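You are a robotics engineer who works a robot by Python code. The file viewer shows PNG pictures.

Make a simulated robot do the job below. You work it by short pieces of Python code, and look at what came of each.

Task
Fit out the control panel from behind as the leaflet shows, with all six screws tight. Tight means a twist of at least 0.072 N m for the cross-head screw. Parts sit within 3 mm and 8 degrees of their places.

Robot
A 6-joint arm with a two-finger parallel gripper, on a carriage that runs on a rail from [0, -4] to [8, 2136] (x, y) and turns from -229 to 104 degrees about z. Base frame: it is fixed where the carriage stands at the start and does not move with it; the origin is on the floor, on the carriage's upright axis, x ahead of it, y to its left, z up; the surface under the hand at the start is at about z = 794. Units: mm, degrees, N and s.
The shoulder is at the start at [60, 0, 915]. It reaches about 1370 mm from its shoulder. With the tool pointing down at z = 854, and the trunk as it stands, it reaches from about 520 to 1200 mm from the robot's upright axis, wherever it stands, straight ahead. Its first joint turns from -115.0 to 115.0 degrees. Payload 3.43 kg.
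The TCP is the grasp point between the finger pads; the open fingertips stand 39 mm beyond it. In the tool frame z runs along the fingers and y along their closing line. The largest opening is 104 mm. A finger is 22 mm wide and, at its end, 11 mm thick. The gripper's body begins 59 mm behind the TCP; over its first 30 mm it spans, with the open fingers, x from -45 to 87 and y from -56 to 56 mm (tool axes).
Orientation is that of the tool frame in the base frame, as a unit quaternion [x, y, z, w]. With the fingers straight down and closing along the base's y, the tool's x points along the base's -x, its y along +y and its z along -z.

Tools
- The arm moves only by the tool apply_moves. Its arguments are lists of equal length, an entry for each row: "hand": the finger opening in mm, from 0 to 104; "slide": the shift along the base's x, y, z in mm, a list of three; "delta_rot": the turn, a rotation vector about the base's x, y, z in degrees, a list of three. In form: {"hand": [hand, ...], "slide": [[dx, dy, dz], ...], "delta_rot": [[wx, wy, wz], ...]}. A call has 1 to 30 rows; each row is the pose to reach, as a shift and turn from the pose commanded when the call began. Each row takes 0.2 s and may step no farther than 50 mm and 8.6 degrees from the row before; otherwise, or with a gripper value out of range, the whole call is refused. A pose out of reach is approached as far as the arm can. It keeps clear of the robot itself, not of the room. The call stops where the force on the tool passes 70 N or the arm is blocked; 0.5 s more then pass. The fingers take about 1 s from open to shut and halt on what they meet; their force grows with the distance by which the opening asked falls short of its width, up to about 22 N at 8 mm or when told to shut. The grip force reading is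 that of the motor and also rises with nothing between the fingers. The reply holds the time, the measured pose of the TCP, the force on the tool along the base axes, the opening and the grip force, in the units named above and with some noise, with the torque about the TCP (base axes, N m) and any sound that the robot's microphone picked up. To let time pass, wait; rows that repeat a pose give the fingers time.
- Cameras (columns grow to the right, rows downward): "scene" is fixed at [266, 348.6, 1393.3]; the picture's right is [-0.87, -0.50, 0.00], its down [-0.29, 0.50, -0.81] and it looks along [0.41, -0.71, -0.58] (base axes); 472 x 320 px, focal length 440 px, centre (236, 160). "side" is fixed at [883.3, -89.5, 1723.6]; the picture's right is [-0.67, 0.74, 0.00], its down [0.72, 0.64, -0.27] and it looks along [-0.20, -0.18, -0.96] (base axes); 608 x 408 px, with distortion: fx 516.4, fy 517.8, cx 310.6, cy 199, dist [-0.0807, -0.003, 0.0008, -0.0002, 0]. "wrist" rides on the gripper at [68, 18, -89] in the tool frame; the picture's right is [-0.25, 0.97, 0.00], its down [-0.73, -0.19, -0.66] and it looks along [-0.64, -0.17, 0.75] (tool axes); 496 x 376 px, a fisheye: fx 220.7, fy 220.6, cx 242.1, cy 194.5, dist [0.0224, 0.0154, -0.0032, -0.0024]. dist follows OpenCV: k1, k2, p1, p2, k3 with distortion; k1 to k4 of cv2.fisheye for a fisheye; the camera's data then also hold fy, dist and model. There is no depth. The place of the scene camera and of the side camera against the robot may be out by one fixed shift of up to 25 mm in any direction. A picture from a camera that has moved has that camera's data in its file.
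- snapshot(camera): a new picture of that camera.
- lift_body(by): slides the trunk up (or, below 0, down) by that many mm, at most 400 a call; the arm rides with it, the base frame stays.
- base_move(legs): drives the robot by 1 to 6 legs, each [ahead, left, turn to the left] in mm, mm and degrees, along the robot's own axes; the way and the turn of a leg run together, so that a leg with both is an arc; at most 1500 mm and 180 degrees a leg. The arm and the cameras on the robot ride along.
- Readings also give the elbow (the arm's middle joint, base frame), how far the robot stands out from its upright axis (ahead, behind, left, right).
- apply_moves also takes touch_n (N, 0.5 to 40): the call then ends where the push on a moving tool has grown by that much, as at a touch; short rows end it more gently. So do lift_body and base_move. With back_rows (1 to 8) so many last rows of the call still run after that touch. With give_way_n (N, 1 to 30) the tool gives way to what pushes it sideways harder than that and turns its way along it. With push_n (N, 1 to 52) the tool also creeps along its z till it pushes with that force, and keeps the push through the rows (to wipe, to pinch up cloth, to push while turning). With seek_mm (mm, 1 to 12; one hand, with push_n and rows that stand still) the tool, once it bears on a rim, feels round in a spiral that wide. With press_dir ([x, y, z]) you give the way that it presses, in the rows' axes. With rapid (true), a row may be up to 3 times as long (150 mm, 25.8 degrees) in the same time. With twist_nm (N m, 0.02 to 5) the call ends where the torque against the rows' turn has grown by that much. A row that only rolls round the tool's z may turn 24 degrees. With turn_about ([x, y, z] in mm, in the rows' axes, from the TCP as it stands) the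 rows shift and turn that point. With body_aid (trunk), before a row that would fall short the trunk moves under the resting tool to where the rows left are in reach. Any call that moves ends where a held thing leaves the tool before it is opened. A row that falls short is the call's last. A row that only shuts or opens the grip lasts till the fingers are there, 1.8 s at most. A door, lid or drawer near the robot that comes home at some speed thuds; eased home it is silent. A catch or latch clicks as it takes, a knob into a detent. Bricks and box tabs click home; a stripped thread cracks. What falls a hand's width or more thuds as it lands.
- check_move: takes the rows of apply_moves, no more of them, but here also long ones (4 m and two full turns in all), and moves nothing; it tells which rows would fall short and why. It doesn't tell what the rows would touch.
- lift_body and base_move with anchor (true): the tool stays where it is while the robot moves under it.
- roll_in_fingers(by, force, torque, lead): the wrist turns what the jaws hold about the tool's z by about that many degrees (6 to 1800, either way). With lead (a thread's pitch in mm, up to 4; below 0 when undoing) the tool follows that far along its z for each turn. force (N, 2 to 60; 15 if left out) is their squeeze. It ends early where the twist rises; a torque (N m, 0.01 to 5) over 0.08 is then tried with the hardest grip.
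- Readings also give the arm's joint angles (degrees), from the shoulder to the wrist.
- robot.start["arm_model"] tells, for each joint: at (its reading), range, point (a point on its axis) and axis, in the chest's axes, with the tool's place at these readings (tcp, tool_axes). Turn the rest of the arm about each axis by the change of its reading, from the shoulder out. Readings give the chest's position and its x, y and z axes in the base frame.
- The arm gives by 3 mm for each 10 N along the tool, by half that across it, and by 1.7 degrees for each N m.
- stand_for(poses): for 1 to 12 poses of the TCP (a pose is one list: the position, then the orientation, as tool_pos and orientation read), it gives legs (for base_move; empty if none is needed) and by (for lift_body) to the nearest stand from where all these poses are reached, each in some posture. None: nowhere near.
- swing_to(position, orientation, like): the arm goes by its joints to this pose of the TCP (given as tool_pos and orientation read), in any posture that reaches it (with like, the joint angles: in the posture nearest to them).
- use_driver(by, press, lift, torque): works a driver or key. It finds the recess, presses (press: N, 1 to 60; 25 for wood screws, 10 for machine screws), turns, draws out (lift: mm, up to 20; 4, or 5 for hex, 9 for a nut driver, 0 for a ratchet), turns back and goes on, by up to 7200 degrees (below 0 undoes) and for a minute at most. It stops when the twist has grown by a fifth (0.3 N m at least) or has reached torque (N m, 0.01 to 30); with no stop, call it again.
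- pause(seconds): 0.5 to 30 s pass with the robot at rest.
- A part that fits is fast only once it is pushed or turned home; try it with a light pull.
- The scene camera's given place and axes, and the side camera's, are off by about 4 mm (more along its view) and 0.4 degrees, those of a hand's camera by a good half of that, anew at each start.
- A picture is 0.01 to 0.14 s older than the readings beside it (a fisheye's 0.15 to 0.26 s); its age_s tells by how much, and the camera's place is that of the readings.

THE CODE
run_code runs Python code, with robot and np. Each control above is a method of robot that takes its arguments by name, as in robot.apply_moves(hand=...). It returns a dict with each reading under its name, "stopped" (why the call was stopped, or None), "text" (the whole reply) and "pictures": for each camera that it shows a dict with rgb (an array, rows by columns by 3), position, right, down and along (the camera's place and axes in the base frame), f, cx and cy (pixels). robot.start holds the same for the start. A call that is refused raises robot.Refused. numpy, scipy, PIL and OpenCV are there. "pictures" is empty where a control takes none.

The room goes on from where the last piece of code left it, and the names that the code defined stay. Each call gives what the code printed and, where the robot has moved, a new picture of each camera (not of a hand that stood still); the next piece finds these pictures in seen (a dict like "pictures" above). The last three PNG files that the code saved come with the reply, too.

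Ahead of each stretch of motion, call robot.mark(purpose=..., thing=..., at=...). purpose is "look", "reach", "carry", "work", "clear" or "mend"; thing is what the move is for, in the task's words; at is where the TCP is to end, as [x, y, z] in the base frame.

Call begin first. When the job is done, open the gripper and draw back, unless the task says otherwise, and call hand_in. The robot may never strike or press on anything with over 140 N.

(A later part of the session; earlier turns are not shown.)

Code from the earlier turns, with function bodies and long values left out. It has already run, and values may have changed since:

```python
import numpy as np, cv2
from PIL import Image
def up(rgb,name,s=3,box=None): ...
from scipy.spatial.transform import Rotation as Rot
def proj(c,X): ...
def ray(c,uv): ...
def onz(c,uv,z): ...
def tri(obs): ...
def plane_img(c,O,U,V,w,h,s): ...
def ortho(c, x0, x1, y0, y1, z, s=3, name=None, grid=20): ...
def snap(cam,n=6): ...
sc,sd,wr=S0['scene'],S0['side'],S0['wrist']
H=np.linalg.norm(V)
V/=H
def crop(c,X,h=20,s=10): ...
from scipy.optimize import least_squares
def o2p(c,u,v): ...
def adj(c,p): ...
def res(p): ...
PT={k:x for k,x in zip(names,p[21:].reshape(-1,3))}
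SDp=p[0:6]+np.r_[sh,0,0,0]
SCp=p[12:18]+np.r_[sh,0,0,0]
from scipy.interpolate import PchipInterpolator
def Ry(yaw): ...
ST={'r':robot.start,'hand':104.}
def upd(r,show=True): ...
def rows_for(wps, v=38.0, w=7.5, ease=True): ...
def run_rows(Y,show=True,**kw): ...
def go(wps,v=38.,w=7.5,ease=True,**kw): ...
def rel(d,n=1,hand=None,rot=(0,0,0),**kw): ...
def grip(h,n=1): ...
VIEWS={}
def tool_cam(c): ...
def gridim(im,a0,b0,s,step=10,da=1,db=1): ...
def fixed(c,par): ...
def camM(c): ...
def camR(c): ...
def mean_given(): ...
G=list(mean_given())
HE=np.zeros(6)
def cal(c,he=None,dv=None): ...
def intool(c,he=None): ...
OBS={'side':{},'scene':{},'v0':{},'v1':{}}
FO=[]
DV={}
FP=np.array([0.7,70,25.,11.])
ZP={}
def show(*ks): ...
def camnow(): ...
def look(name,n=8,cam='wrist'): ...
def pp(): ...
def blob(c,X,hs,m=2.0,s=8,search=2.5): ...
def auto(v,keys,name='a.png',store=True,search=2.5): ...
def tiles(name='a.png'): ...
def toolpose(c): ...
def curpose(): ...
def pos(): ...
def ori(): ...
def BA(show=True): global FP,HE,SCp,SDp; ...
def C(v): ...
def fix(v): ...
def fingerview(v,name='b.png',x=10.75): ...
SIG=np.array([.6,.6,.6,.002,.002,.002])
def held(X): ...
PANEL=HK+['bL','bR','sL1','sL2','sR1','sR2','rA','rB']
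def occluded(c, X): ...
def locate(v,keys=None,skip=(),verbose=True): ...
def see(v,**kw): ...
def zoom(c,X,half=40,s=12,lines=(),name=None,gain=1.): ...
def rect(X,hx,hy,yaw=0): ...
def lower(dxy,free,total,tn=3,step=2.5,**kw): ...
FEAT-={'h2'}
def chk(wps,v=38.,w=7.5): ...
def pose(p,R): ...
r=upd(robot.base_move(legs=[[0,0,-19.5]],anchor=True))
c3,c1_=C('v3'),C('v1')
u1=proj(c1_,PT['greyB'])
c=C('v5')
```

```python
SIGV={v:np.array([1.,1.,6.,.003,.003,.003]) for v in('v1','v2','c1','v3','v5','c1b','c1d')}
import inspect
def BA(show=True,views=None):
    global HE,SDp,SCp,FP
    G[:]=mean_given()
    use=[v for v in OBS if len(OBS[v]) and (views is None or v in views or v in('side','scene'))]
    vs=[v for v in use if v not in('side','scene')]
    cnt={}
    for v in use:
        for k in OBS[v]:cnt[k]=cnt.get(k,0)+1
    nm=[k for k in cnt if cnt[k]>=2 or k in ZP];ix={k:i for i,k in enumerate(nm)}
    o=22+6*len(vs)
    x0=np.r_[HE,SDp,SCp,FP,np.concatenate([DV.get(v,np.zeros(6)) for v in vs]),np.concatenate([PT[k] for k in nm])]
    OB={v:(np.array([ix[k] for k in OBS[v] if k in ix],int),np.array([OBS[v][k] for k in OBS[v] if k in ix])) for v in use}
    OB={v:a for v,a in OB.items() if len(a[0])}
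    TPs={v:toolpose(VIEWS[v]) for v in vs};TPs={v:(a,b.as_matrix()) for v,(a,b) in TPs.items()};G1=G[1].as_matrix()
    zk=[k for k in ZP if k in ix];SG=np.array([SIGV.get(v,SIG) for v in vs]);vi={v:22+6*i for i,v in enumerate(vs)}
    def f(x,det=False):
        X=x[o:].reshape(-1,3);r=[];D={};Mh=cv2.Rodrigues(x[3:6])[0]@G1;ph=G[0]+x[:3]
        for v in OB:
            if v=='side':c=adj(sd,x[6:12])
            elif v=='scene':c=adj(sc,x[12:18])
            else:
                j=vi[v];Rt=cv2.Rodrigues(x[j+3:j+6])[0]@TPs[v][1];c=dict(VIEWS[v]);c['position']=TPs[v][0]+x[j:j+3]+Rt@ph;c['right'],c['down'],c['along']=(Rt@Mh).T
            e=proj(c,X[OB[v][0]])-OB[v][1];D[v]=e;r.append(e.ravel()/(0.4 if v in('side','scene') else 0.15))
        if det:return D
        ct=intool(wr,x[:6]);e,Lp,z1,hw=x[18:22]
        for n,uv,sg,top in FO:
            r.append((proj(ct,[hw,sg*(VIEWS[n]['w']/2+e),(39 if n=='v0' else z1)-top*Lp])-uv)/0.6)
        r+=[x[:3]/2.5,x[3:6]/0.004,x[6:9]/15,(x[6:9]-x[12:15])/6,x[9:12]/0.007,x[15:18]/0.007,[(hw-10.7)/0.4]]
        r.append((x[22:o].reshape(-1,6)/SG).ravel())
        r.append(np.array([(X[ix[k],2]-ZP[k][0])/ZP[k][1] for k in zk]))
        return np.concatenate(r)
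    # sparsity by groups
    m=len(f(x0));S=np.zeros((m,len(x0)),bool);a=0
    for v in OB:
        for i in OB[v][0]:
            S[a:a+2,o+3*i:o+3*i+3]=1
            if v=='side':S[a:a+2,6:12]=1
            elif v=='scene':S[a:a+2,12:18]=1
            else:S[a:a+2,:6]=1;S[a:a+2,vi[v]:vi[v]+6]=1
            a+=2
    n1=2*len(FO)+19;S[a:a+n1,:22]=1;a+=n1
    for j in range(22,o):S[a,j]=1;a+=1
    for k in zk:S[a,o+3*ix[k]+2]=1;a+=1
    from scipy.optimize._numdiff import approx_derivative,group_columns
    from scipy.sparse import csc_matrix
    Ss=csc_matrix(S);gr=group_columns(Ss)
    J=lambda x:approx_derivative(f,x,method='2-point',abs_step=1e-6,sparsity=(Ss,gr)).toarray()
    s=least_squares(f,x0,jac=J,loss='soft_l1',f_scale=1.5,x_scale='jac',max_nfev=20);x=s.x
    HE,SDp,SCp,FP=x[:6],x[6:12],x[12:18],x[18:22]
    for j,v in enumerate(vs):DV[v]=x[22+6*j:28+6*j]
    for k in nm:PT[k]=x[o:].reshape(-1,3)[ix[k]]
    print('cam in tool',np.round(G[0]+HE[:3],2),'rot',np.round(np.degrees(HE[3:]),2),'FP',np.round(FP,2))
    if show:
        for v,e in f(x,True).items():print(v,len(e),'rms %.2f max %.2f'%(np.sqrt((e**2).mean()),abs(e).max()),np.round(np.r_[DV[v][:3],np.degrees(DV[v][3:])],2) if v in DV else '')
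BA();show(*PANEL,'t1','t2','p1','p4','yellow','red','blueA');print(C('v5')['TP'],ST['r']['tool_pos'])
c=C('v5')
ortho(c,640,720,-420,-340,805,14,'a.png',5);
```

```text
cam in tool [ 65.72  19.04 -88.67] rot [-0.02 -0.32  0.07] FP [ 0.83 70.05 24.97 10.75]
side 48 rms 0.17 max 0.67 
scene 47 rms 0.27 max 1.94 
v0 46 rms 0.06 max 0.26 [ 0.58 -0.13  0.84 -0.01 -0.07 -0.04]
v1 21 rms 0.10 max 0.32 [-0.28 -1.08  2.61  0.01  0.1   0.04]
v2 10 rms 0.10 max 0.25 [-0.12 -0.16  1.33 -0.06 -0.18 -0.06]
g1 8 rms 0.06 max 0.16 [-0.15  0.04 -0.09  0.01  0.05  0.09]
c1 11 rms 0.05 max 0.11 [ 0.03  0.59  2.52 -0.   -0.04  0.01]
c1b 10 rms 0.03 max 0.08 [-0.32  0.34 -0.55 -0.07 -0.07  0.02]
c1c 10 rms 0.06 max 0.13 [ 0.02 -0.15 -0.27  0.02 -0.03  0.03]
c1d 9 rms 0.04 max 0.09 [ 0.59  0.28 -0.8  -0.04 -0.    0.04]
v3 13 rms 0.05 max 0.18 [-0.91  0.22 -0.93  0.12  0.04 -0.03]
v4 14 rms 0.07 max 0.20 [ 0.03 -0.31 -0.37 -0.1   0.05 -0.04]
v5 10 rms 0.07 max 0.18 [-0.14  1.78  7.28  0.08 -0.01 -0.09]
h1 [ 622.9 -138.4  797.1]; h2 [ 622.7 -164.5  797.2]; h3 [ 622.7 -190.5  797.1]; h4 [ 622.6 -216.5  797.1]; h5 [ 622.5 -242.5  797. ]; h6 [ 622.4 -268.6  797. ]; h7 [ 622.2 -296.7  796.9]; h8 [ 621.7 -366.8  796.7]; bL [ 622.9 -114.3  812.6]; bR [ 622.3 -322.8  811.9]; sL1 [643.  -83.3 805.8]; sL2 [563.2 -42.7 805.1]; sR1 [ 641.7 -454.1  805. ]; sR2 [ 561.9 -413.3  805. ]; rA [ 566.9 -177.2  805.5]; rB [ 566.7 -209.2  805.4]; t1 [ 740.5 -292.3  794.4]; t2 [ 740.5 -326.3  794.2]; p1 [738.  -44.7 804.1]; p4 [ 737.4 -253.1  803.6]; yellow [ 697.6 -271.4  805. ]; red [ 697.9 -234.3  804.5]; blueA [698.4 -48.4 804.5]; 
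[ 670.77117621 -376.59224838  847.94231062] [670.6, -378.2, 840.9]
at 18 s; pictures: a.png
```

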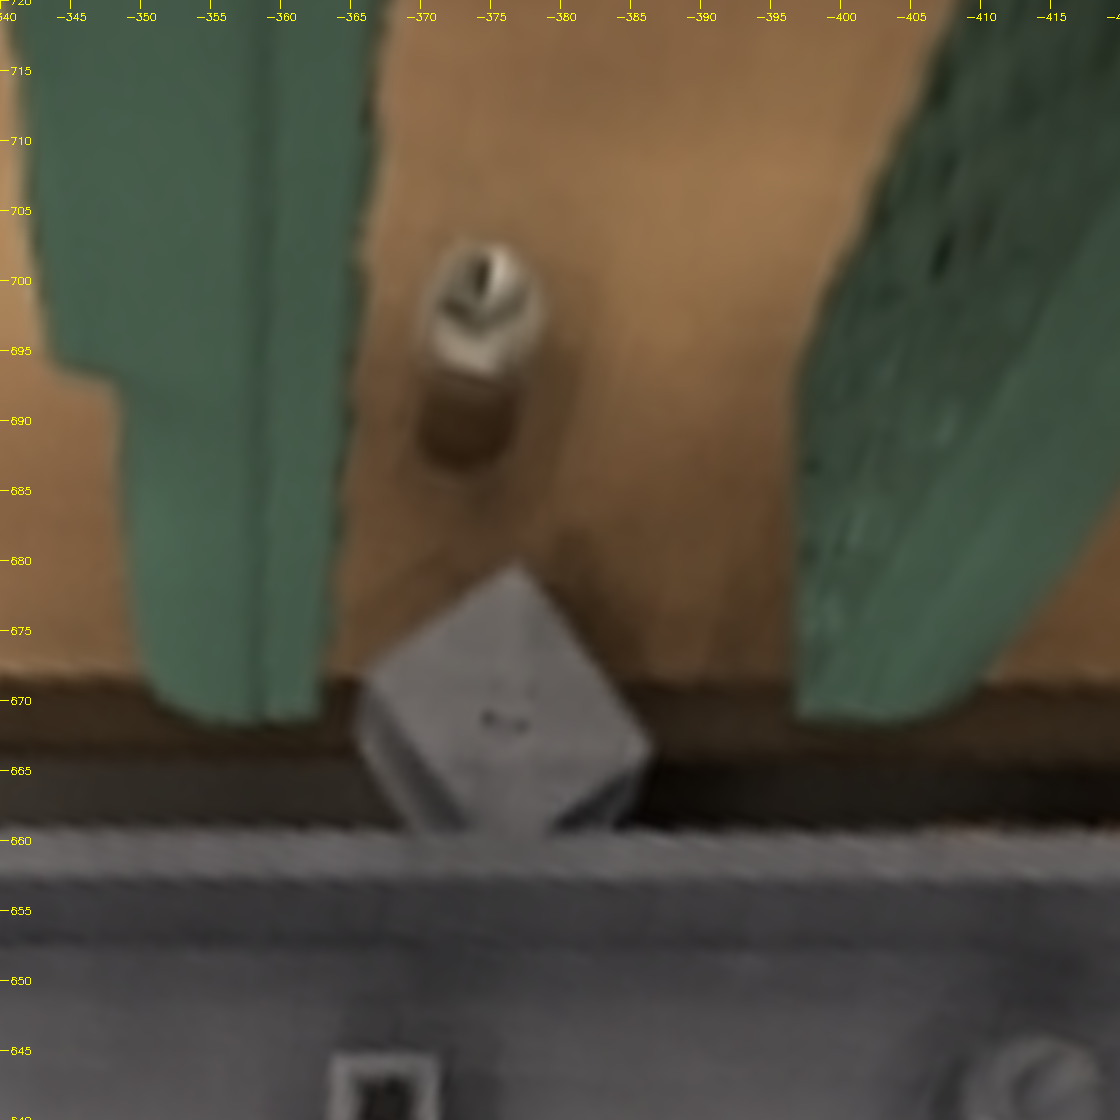

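```python
ST['r']['fix']=(np.array([670.7,-377.4,840.7]),C('v5')['TR'])
def rows_for(wps,v=38.,w=7.5,ease=True):
    p0,r0=pos(),ori();Ps=[p0];Rv=[np.zeros(3)];Hs=[ST['hand']]
    for P_,R_,H_ in wps:
        Ps.append(np.array(P_,float) if P_ is not None else Ps[-1])
        if R_ is None: Rv.append(Rv[-1])
        else:
            rv=(R_*r0.inv()).as_rotvec(degrees=True);n=np.linalg.norm(rv)
            if n>1e-6:
                alt=rv*(1-360/n)
                if np.linalg.norm(alt-Rv[-1])<np.linalg.norm(rv-Rv[-1]): rv=alt
            Rv.append(rv)
        Hs.append(Hs[-1] if H_ is None else H_)
    Ps=np.array(Ps)-p0;Rv=np.array(Rv);Hs=np.array(Hs,float)
    d=np.maximum(np.maximum(np.linalg.norm(np.diff(Ps,axis=0),axis=1)/v,np.linalg.norm(np.diff(Rv,axis=0),axis=1)/w),0.3)
    T=np.r_[0,np.cumsum(d)];f=PchipInterpolator(T,np.c_[Ps,Rv,Hs]);L=T[-1]
    if ease:
        # steps: short ramp up, cruise, and a tail that dies away so that the hand stands for its picture
        tail=np.array([.6,.3,.08,.005]);head=np.array([.5])
        n=max(0,int(np.ceil(L-tail.sum()-head.sum())));st=np.r_[head,np.ones(n),tail]
        if L<1: st=np.array([.55,.35,.095,.005])
    else: st=np.ones(max(1,int(np.ceil(L-1e-6))))
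    while True:
        Y=f(np.cumsum(st)/st.sum()*L);Z=np.vstack([np.zeros(7),Y])
        dr=(Rot.from_rotvec(Z[1:,3:6],degrees=True)*Rot.from_rotvec(Z[:-1,3:6],degrees=True).inv()).magnitude()*180/np.pi
        if np.linalg.norm(np.diff(Z[:,:3],axis=0),axis=1).max()<49 and dr.max()<8.45: break
        st=np.r_[st[:1],1,st[1:]]
    return Y
go([([671.5,-376.4,833],Ry(0),27.7),([671.5,-376.4,821.5],None,27.7)],v=6,touch_n=4,ease=False)
if not ST['r']['stopped']:
    grip(13)
c=see('g2');zoom(c,[669,-376,800],45,12,name='a.png',gain=1.4);
```

```text
t 19.1 pos [672.1, -374.7, 821.5] ypr [-0.12 -0.57 -0.12] F [-0.2, 0.6, -0.1] M [-0.04, -0.03, 0.01] w 27.7 gf 0.1 stop: None
    {"joints allow a turn about the tool's z of": [200.0, -140.0]}
t 19.8 pos [672.2, -374.6, 821.3] ypr [-0.12 -0.46 -0.12] F [-0.1, 0.4, 0.5] M [0.02, 0.02, 0.03] w 21.1 gf 19.9 stop: None
    {'mean force': [-0.14, 0.29, 0.11], "joints allow a turn about the tool's z of": [200.0, -140.0]}
g2 n 5 rms 0.18 dv [ 0.48 -0.87 -0.85  0.01  0.01 -0.12] bR h6 h7 h8 sR1
pose [ 672.19 -376.16  820.38] [-0.3  -0.43 -0.08]
at 20 s; pictures: scene, wrist, side, a.png
```

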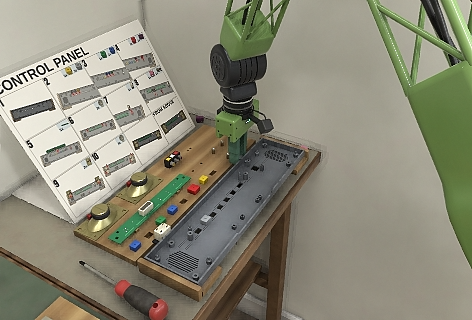

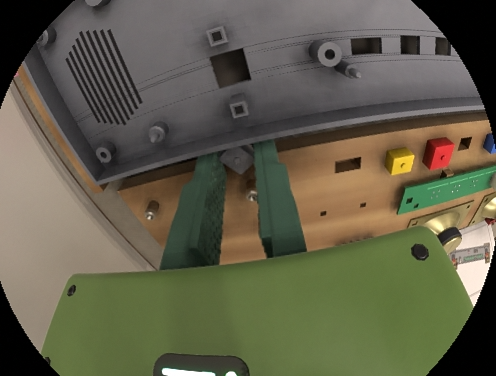

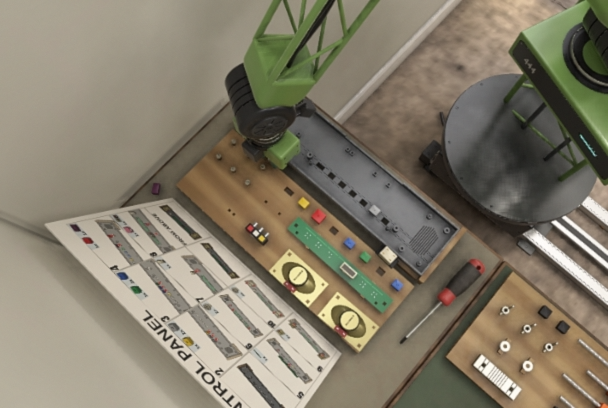

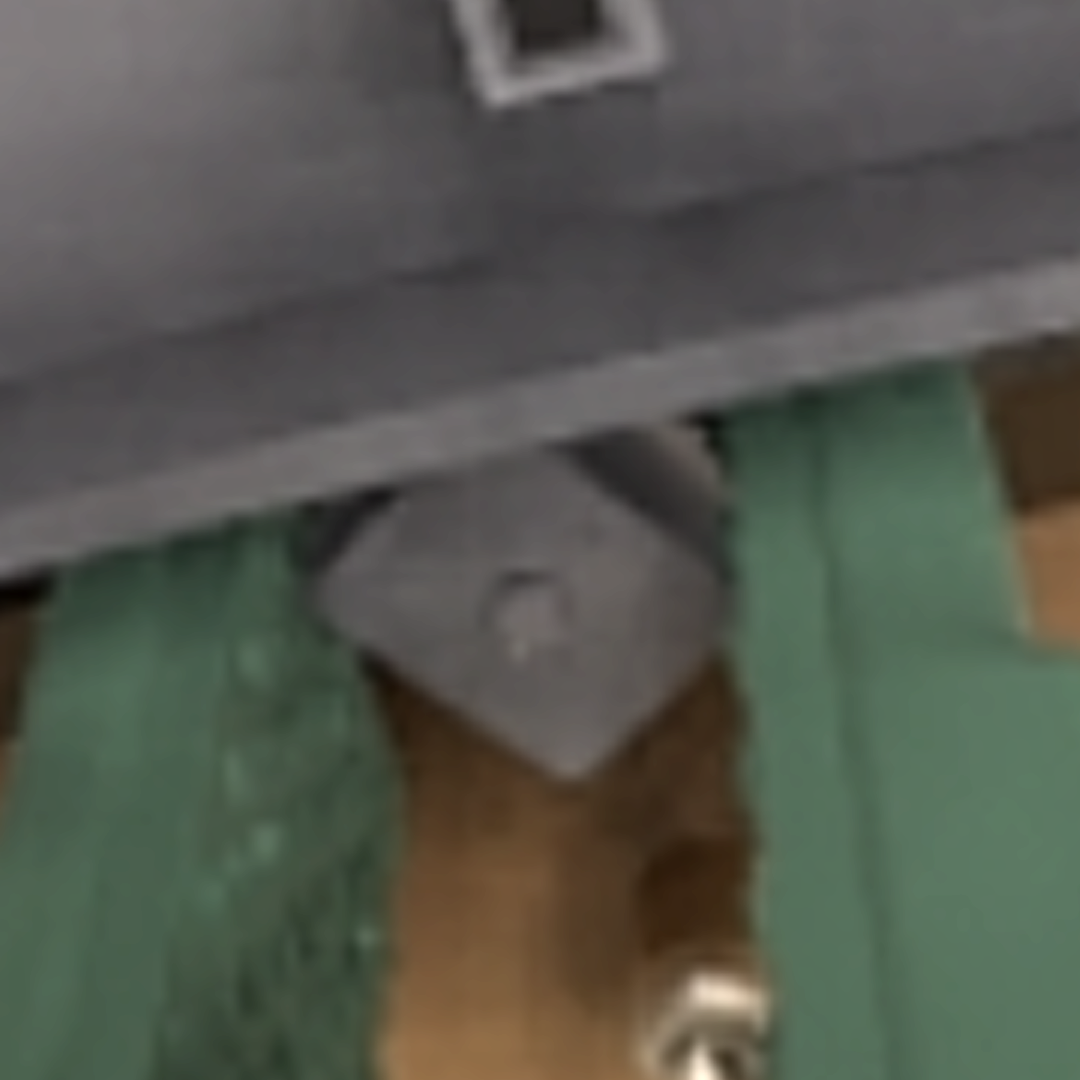

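```python
robot.mark(purpose='carry',thing='loose grey button',at=[624.9,-135.6,822])
p0=pos()
go([(p0+[1,0,20],None,None),(p0+[-3,25,42],Ry(6),None),([630,-165,862],Ry(50),None),([624.2,-136.6,850],Ry(55),None),([624.2,-136.6,839],None,None)],v=36)
c=see('c2');up(c['rgb'],'a.png',3)
B=c['TP']+c['TR'].apply([3.4,0,15.2]);print(B)
ortho(c,605,640,-157,-120,B[2],24,'b.png',5);
```

```text
t 22.6 pos [623.1, -135.6, 839.2] ypr [55.13  0.   -0.  ] F [-0.7, -0.4, -0.5] M [-0.01, 0.0, -0.01] w 21.1 gf 19.3 stop: None
    {"joints allow a turn about the tool's z of": [240.0, -100.0]}
c2 n 10 rms 0.13 dv [ 1.5  -0.51  1.81 -0.12 -0.05 -0.1 ] h3 h4 h5 h6 p3 p4 rA sL2 t1 t2
pose [ 624.52 -136.04  841.06] [ 5.5e+01  3.0e-02 -5.0e-02]
[ 622.56423795 -138.83462068  825.85996678]
at 23 s; pictures: scene, wrist, side, a.png, b.png
```

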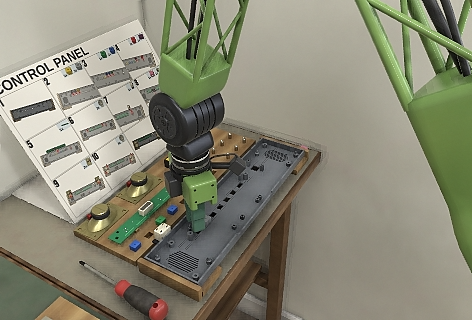

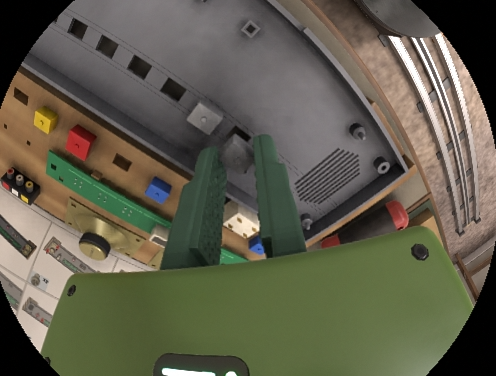

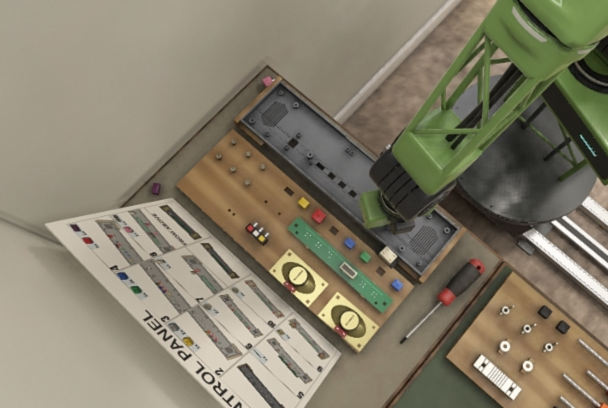

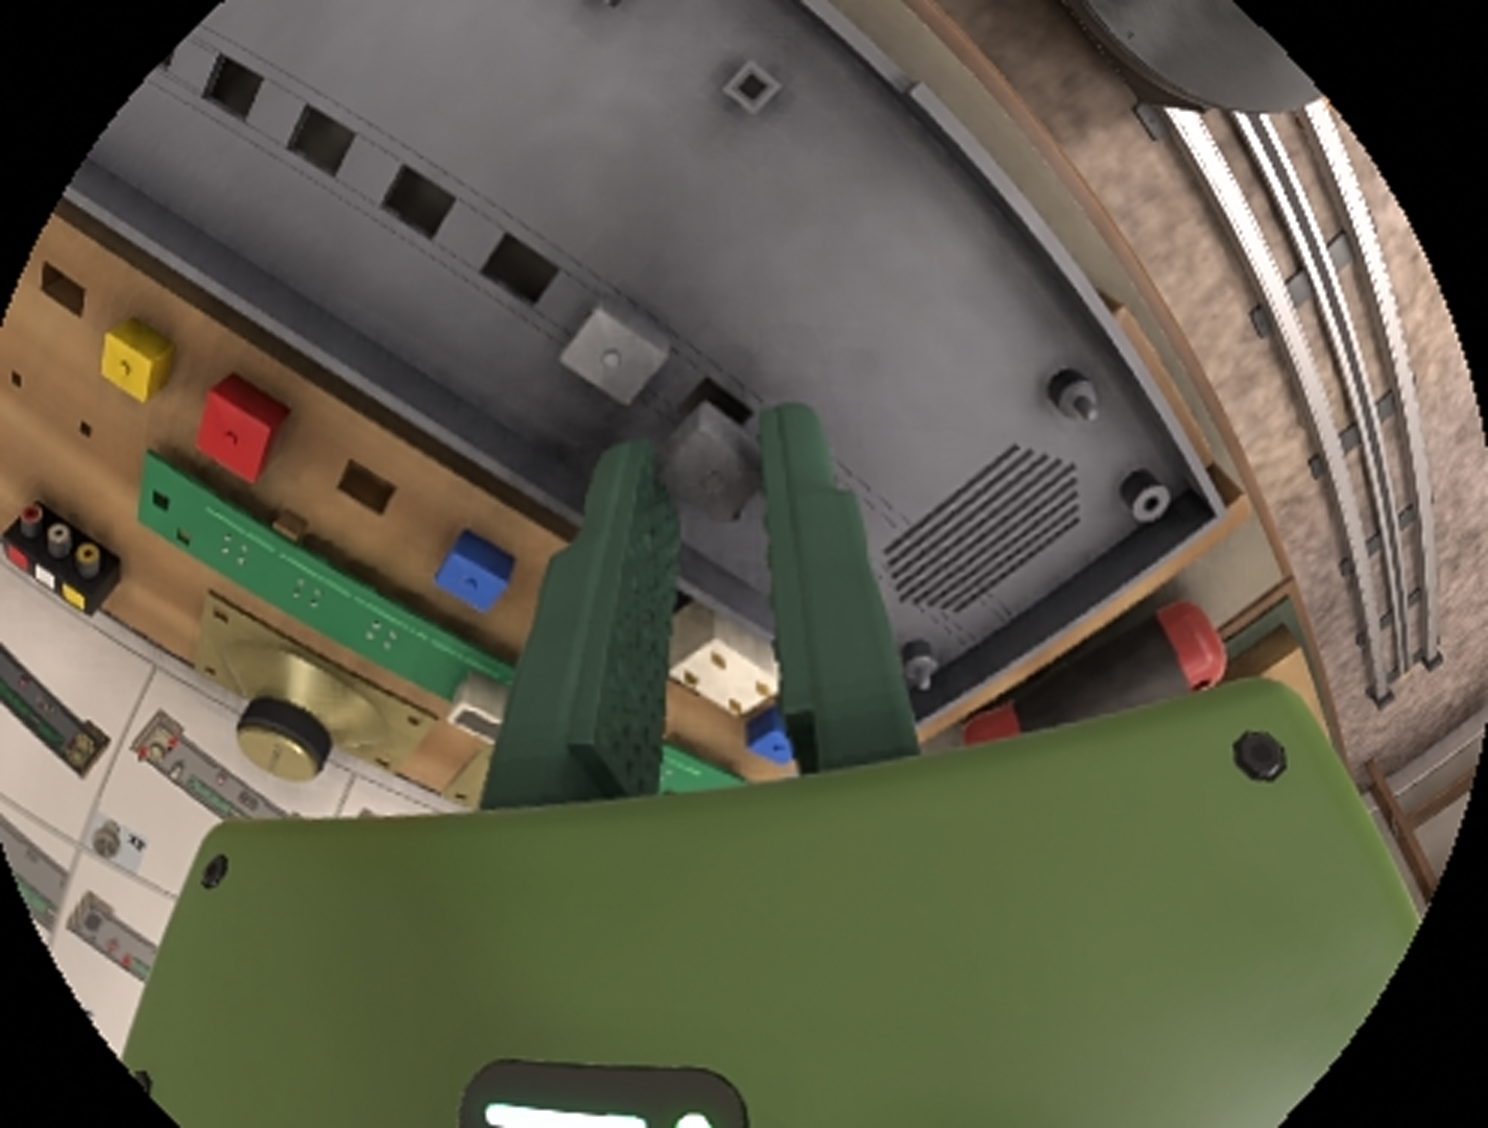

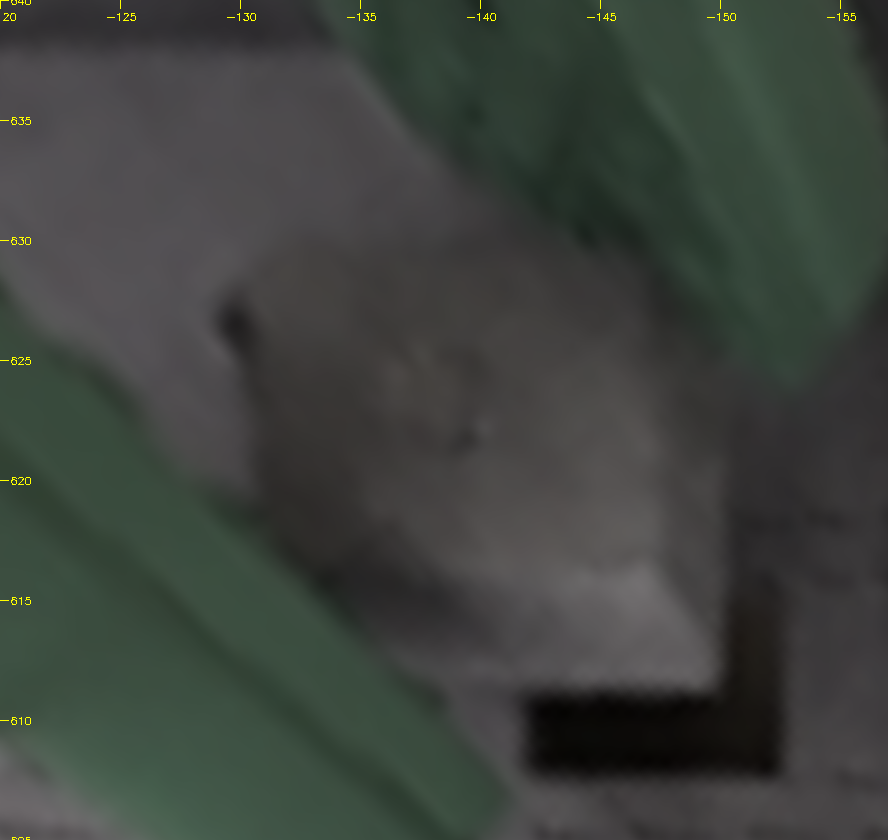

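```python
h=ST['hand']
Y=[[0,0,-3.5,0,0,0,h],[0,0,-6.5,0,0,0,h],[0,0.5,-8.5,0,0,0,h]]+[[0,0.5,-z,0,0,0,h] for z in(10.5,12.5,14.5,16.5,18.5,20)]
run_rows(Y,touch_n=3.5)
c=see('c2b');B=c['TP']+c['TR'].apply([3.1,0,15.2]);print(B)
zoom(c,B,45,12,name='a.png',gain=1.5);
```

```text
t 24.3 pos [624.4, -134.4, 827.7] ypr [55.13  0.   -0.  ] F [0.4, -1.7, 0.0] M [-0.02, 0.01, 0.01] w 21.1 gf 19.7 stop: stopped in row 6: the force on the tool changed by as much as was asked; the commanded pose now lies on the row's line, as far along as the tool got
    {"joints allow a turn about the tool's z of": [240.0, -100.0], 'stopped in row 6': "the force on the tool changed by as much as was asked; the commanded pose now lies on the row's line, as far along as the tool got"}
c2b n 8 rms 0.15 dv [ 0.09 -0.34 -0.39 -0.09 -0.13 -0.17] h3 h4 h5 p3 p4 rA sL2 t1
pose [ 624.42 -135.6   827.43] [ 5.492e+01 -8.000e-02 -4.000e-02]
[ 622.65907964 -138.15054894  812.22422333]
at 24 s; pictures: scene, wrist, side, a.png
```

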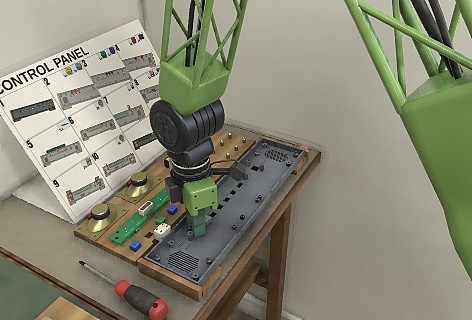

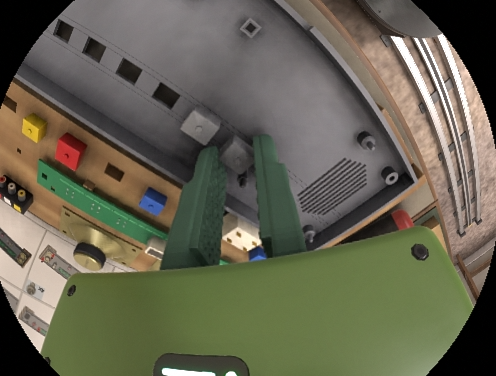

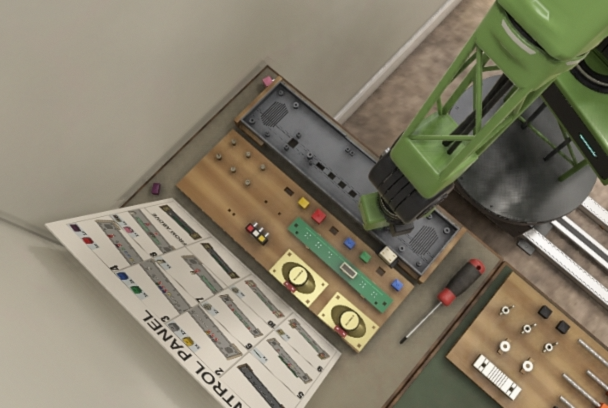

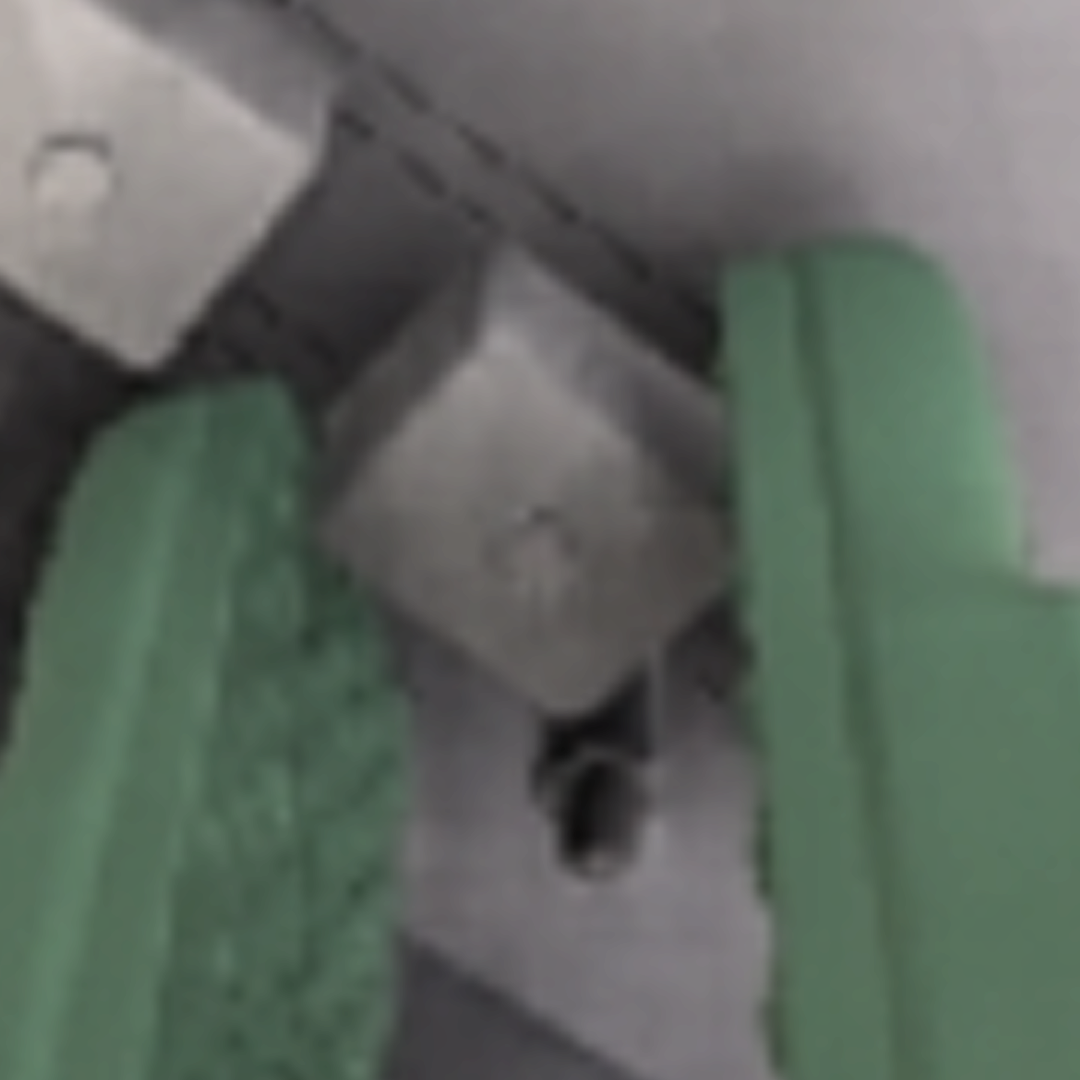

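```python
lower([0.1,-0.7],0,7,tn=4)
c=see('c2c');B=c['TP']+c['TR'].apply([3.1,0,15.2]);print(B)
zoom(c,B,45,12,name='a.png',gain=1.5);
```

```text
t 25.8 pos [625.1, -135.9, 823.3] ypr [5.503e+01 5.000e-02 1.000e-01] F [0.6, 0.1, 0.2] M [0.01, 0.0, -0.01] w 21.1 gf 19.4 stop: stopped in row 4: the force on the tool changed by as much as was asked; the commanded pose now lies on the row's line, as far along as the tool got
    {"joints allow a turn about the tool's z of": [240.0, -100.0], 'stopped in row 4': "the force on the tool changed by as much as was asked; the commanded pose now lies on the row's line, as far along as the tool got"}
c2c n 8 rms 0.12 dv [ 0.44  0.33  0.37 -0.05 -0.19 -0.11] h3 h4 h5 p3 p4 rA sL2 t1
pose [ 624.39 -135.41  823.18] [ 5.492e+01 -9.000e-02  1.000e-02]
[ 622.63290661 -137.94978947  807.97441374]
at 26 s; pictures: scene, wrist, side, a.png
```

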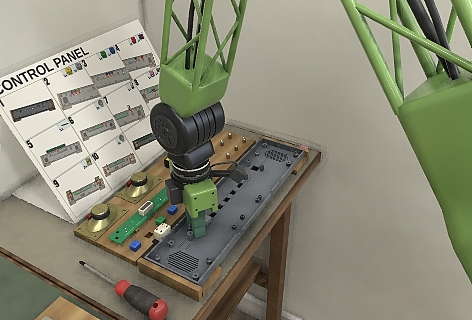

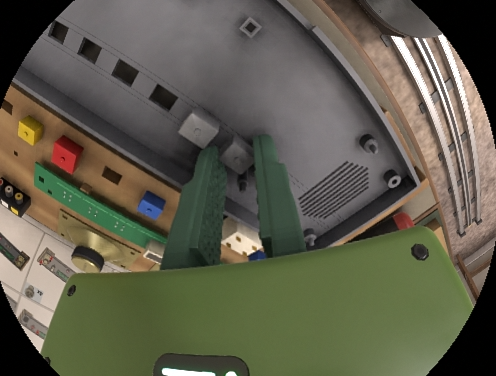

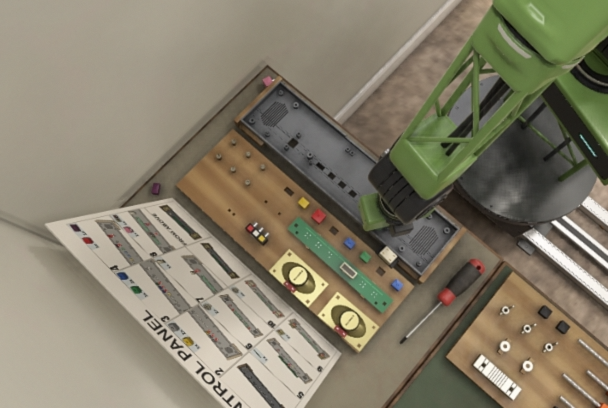

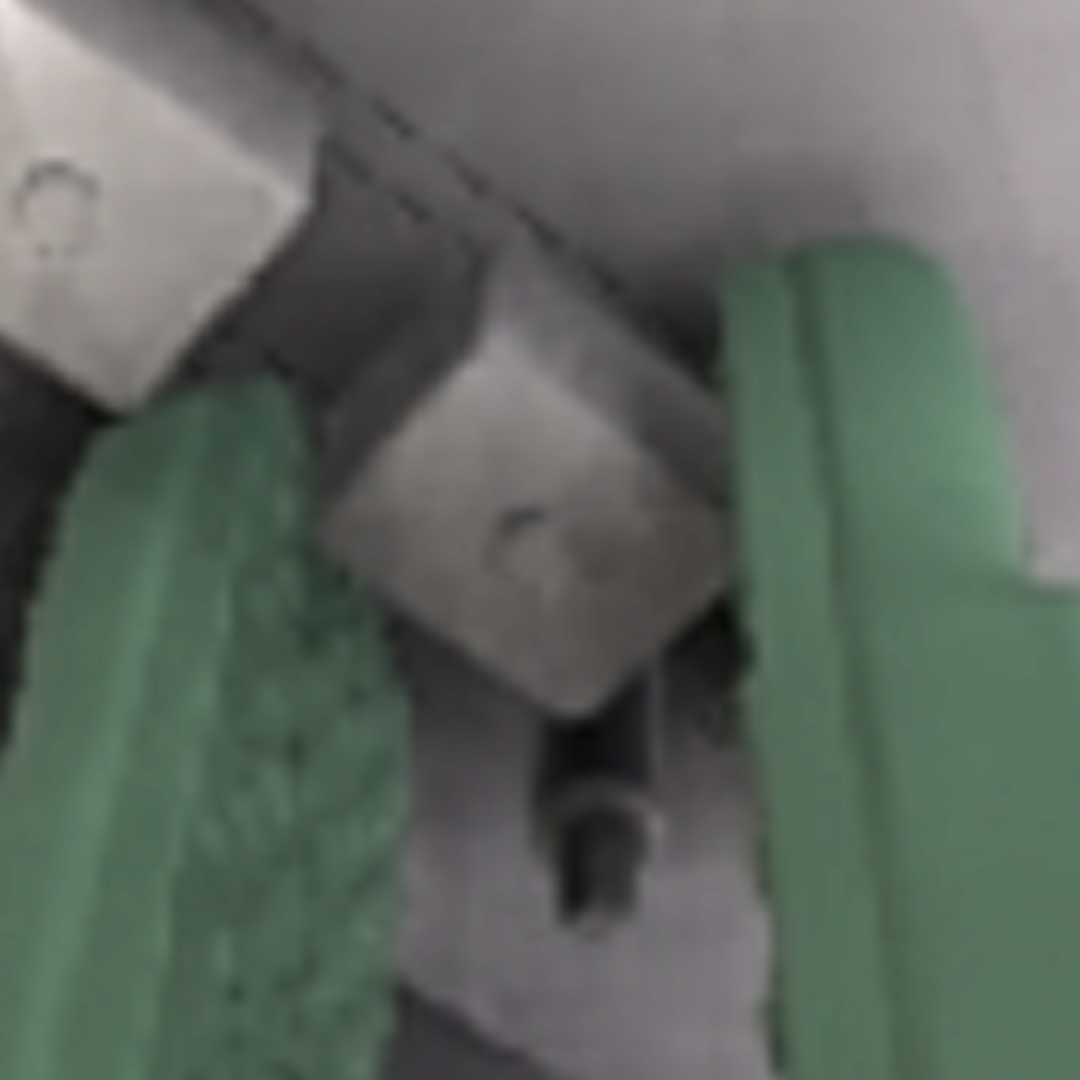

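```python
FEAT-={'h1'}
robot.mark(purpose='clear',thing='grey button',at=[624.4,-135.5,850])
grip(25.5)
p0=pos()
robot.mark(purpose='reach',thing='yellow button',at=[698,-271.5,820])
go([(p0+[0,0,20],None,25.5),(p0+[12,-25,36],Ry(63),25),([692,-262,852],Ry(89.7),23),([698,-271.5,836],Ry(89.7),23)],v=36)
c=see('v6');up(c['rgb'],'a.png',3)
from scipy.spatial import ConvexHull
from scipy.optimize import minimize
def colmask(im,name):
    f=im.astype(float)+8;r,g,b=f[...,0],f[...,1],f[...,2];s=r+g+b
    sc_={'yellow':(g-b)/s-0.19,'blue':(b-r)/s-0.04,'green':(g-r)/s-0.03,'red':(r-g)/s-0.27,'purple':(b-g)/s-0.02,'pink':(b-g)/s-0.005}[name]
    return np.clip(sc_*14+.5,0,1)
def fitbox(c,X,col,hx=7.2,hy=8.6,hz=10.3,yaw=0,s=8,name=None):
    X=np.array(X,float);A=24
    im=plane_img(c,[X[0]+A,X[1]+A,X[2]],[0,-1,0],[-1,0,0],2*A,2*A,s);m=colmask(im,col)
    def hull(p):
        P_=np.array(rect([p[0],p[1],X[2]],hx,hy,p[2])+rect([p[0],p[1],X[2]-hz],hx,hy,p[2]));o=c['position']
        Q=o+(P_-o)*((X[2]-o[2])/(P_[:,2]-o[2]))[:,None];q=np.c_[(X[1]+A-Q[:,1])*s,(X[0]+A-Q[:,0])*s];return q
    ii,jj=np.mgrid[:m.shape[0],:m.shape[1]]
    def sd_(p):
        E=ConvexHull(hull(p)).equations;return np.max(E[:,0,None,None]*jj+E[:,1,None,None]*ii+E[:,2,None,None],0)/s
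    p=np.array([X[0],X[1],yaw])
    for band in(3.5,1.6):
        W_=abs(sd_(p))<band
        p=least_squares(lambda p:(np.clip(.5-sd_(p)/0.9,0,1)-m)[W_],p,x_scale=[1,1,5],diff_step=None).x
    q=hull(p);im=np.clip(im*1.3,0,255).astype(np.uint8)
    for L in(q[:4],q[4:]):cv2.polylines(im,[np.round(L).astype(np.int32)],True,(255,255,255),1,cv2.LINE_AA)
    out=np.hstack([im,np.repeat((m*255).astype(np.uint8)[...,None],3,2)])
    if name:Image.fromarray(out).save(name)
    print(col,np.round(p,2));return np.array([p[0],p[1],X[2]]),p[2],out
ZT=804.6
O_=[fitbox(c,[698,-271.5,ZT],'yellow')[2],fitbox(C('v5'),[698,-271.5,ZT],'yellow')[2],fitbox(C('c2b'),[698,-271.5,ZT],'yellow')[2]]
Image.fromarray(np.vstack(O_)).save('b.png')
```

```text
t 26.4 pos [624.9, -135.1, 822.6] ypr [55.03 -0.21 -0.41] F [-0.5, -0.3, -0.1] M [-0.02, 0.03, 0.01] w 26.0 gf 0.0 stop: None
    {'mean force': [0.01, -0.07, -0.22], "joints allow a turn about the tool's z of": [240.0, -100.0]}
t 28.8 pos [697.8, -271.2, 836.9] ypr [89.84  0.24  0.24] F [0.0, 0.2, -0.7] M [0.0, 0.03, 0.03] w 23.3 gf 0.1 stop: None
    {"joints allow a turn about the tool's z of": [280.0, -60.0]}
v6 n 8 rms 0.14 dv [ 0.96 -0.13 -0.36  0.01  0.   -0.28] bR h4 h5 h6 h7 rB t1 t2
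pose [ 698.7  -271.52  836.89] [89.62  0.3   0.21]
yellow [ 698.16 -271.34   -8.29]
yellow [ 698.1  -270.33   -1.12]
yellow [ 698.02 -271.45   -1.44]
at 29 s; pictures: scene, wrist, side, a.png, b.png
```

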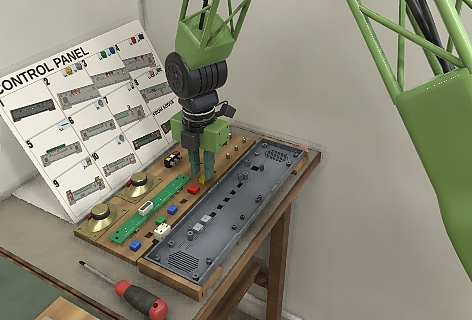

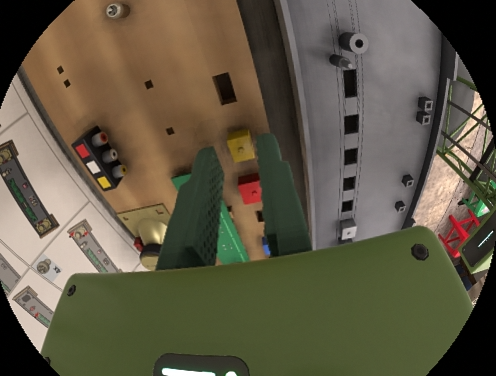

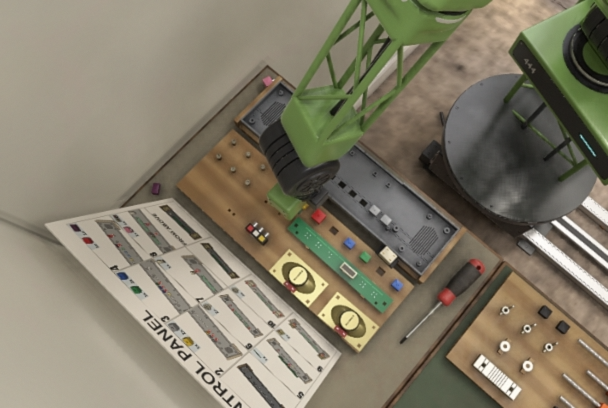

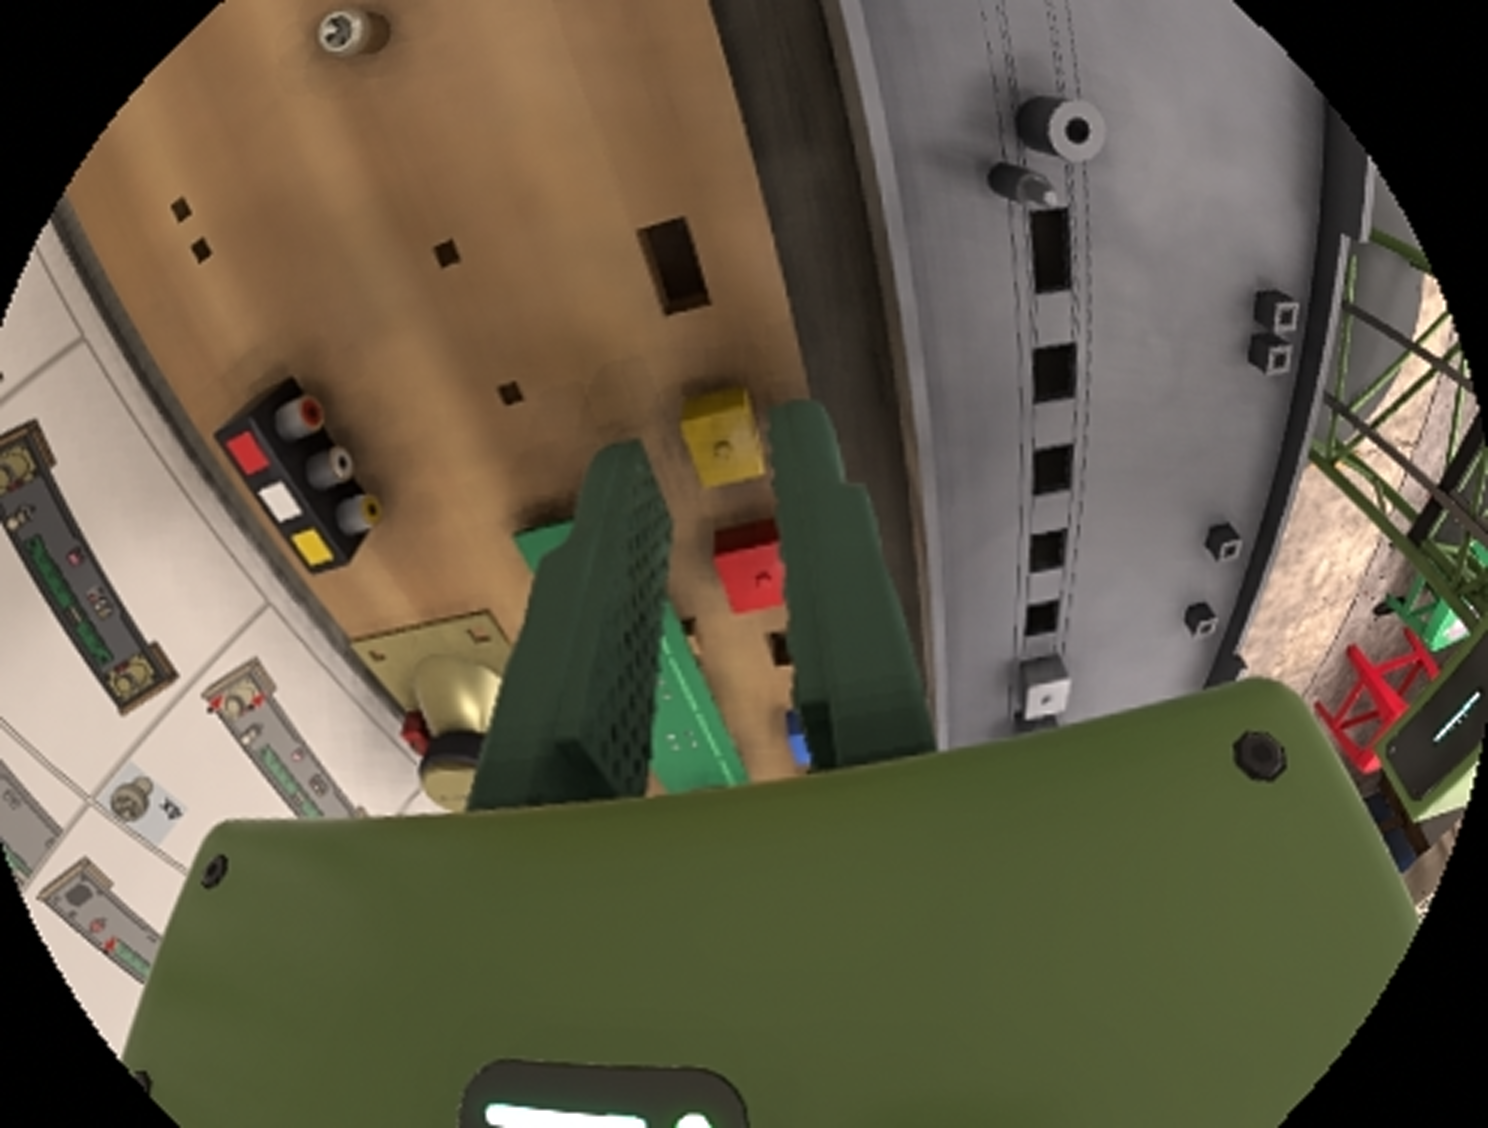

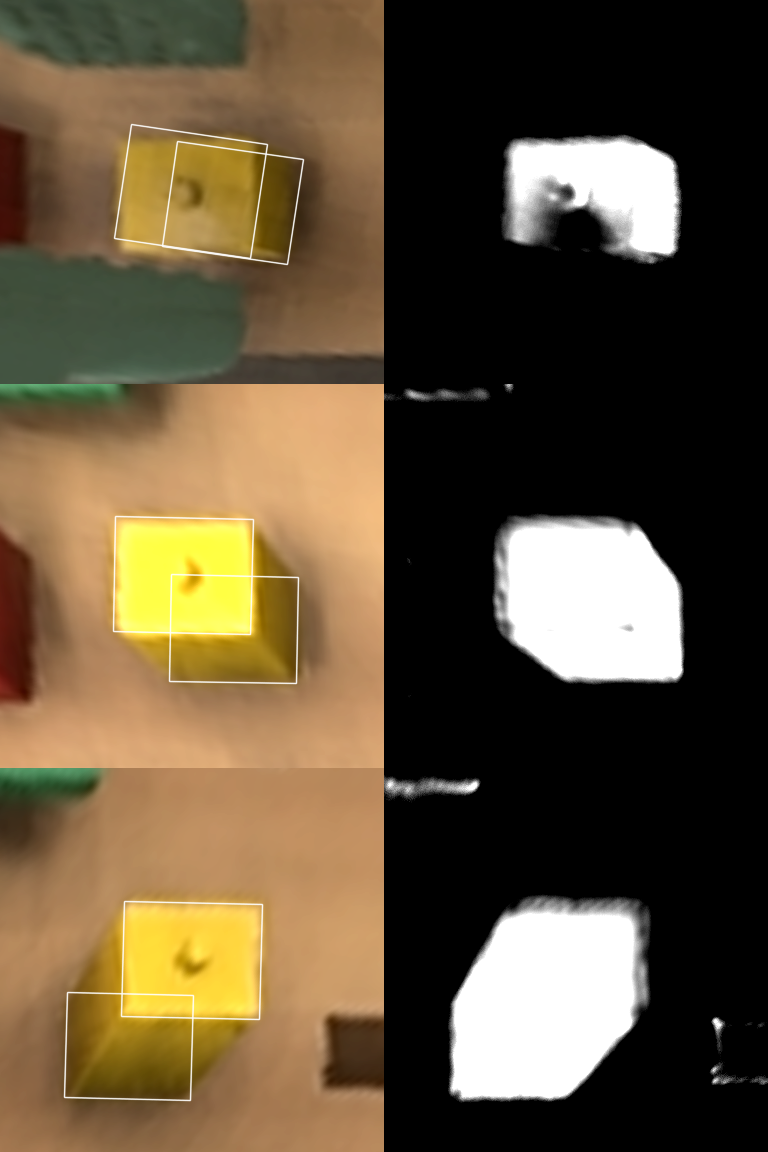

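```python
for v in('c2','c2b','c2c'):SIGV[v]=np.array([.7,.7,2,.002,.002,.002])
BA(False);fix('v6');show(*PANEL,'t1')
go([([697.9,-271.2,819.8],Ry(89.7),23)],v=7,touch_n=5,ease=False)
grip(6)
c=see('g3')
def leaf(c,u0,u1,v0,v1,s=8):
    Ol=np.array([859.5,-41.5,795])-V*H
    return plane_img(c,Ol+u0*np.array([0,-1,0])+v0*V,[0,-1,0],V,u1-u0,v1-v0,s)
Image.fromarray(leaf(look('g3',20),200,430,190,304,6.5)).save('a.png')
X,_,o=fitbox(C('g3'),[698,-271.3,ZT],'yellow',name='b.png')
```

```text
cam in tool [ 65.8   19.15 -88.89] rot [ 0.06 -0.23  0.12] FP [ 0.84 70.19 24.97 10.94]
pose [ 698.04 -271.02  837.14] [89.65  0.32  0.24]
h1 [ 622.4 -138.4  797.6]; h2 [ 622.3 -164.5  797.7]; h3 [ 622.2 -190.4  797.7]; h4 [ 622.1 -216.5  797.6]; h5 [ 622.  -242.5  797.6]; h6 [ 621.9 -268.5  797.6]; h7 [ 621.8 -296.5  797.6]; h8 [ 621.3 -366.5  797.6]; bL [ 622.5 -114.3  813. ]; bR [ 621.8 -322.5  812.7]; sL1 [642.6 -83.4 806.1]; sL2 [562.9 -42.8 805.4]; sR1 [ 641.2 -453.7  805.6]; sR2 [ 561.6 -413.   805.8]; rA [ 566.4 -177.2  806.1]; rB [ 566.4 -209.3  805.9]; t1 [ 740.  -292.1  794.7]; 
t 30.0 pos [698.2, -271.0, 819.6] ypr [ 9.0e+01  8.0e-02 -2.4e-01] F [0.1, -0.5, -0.9] M [-0.02, 0.02, 0.01] w 23.3 gf 0.1 stop: None
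    {"joints allow a turn about the tool's z of": [280.0, -60.0]}
t 30.6 pos [697.8, -271.2, 819.6] ypr [ 9.0e+01 -2.4e-01 -8.0e-02] F [-0.8, 0.3, 0.6] M [0.01, -0.01, 0.02] w 13.9 gf 14.5 stop: None
    {'mean force': [0.08, 0.09, -0.17], "joints allow a turn about the tool's z of": [280.0, -60.0]}
g3 n 6 rms 0.07 dv [-0.05 -0.45 -0.44  0.01  0.    0.01] bR h5 h6 h7 t1 t2
pose [ 697.27 -272.    819.53] [ 9.004e+01 -2.800e-01  2.000e-02]
yellow [ 698.97 -271.11  -11.75]
at 31 s; pictures: scene, wrist, side, a.png, b.png
```

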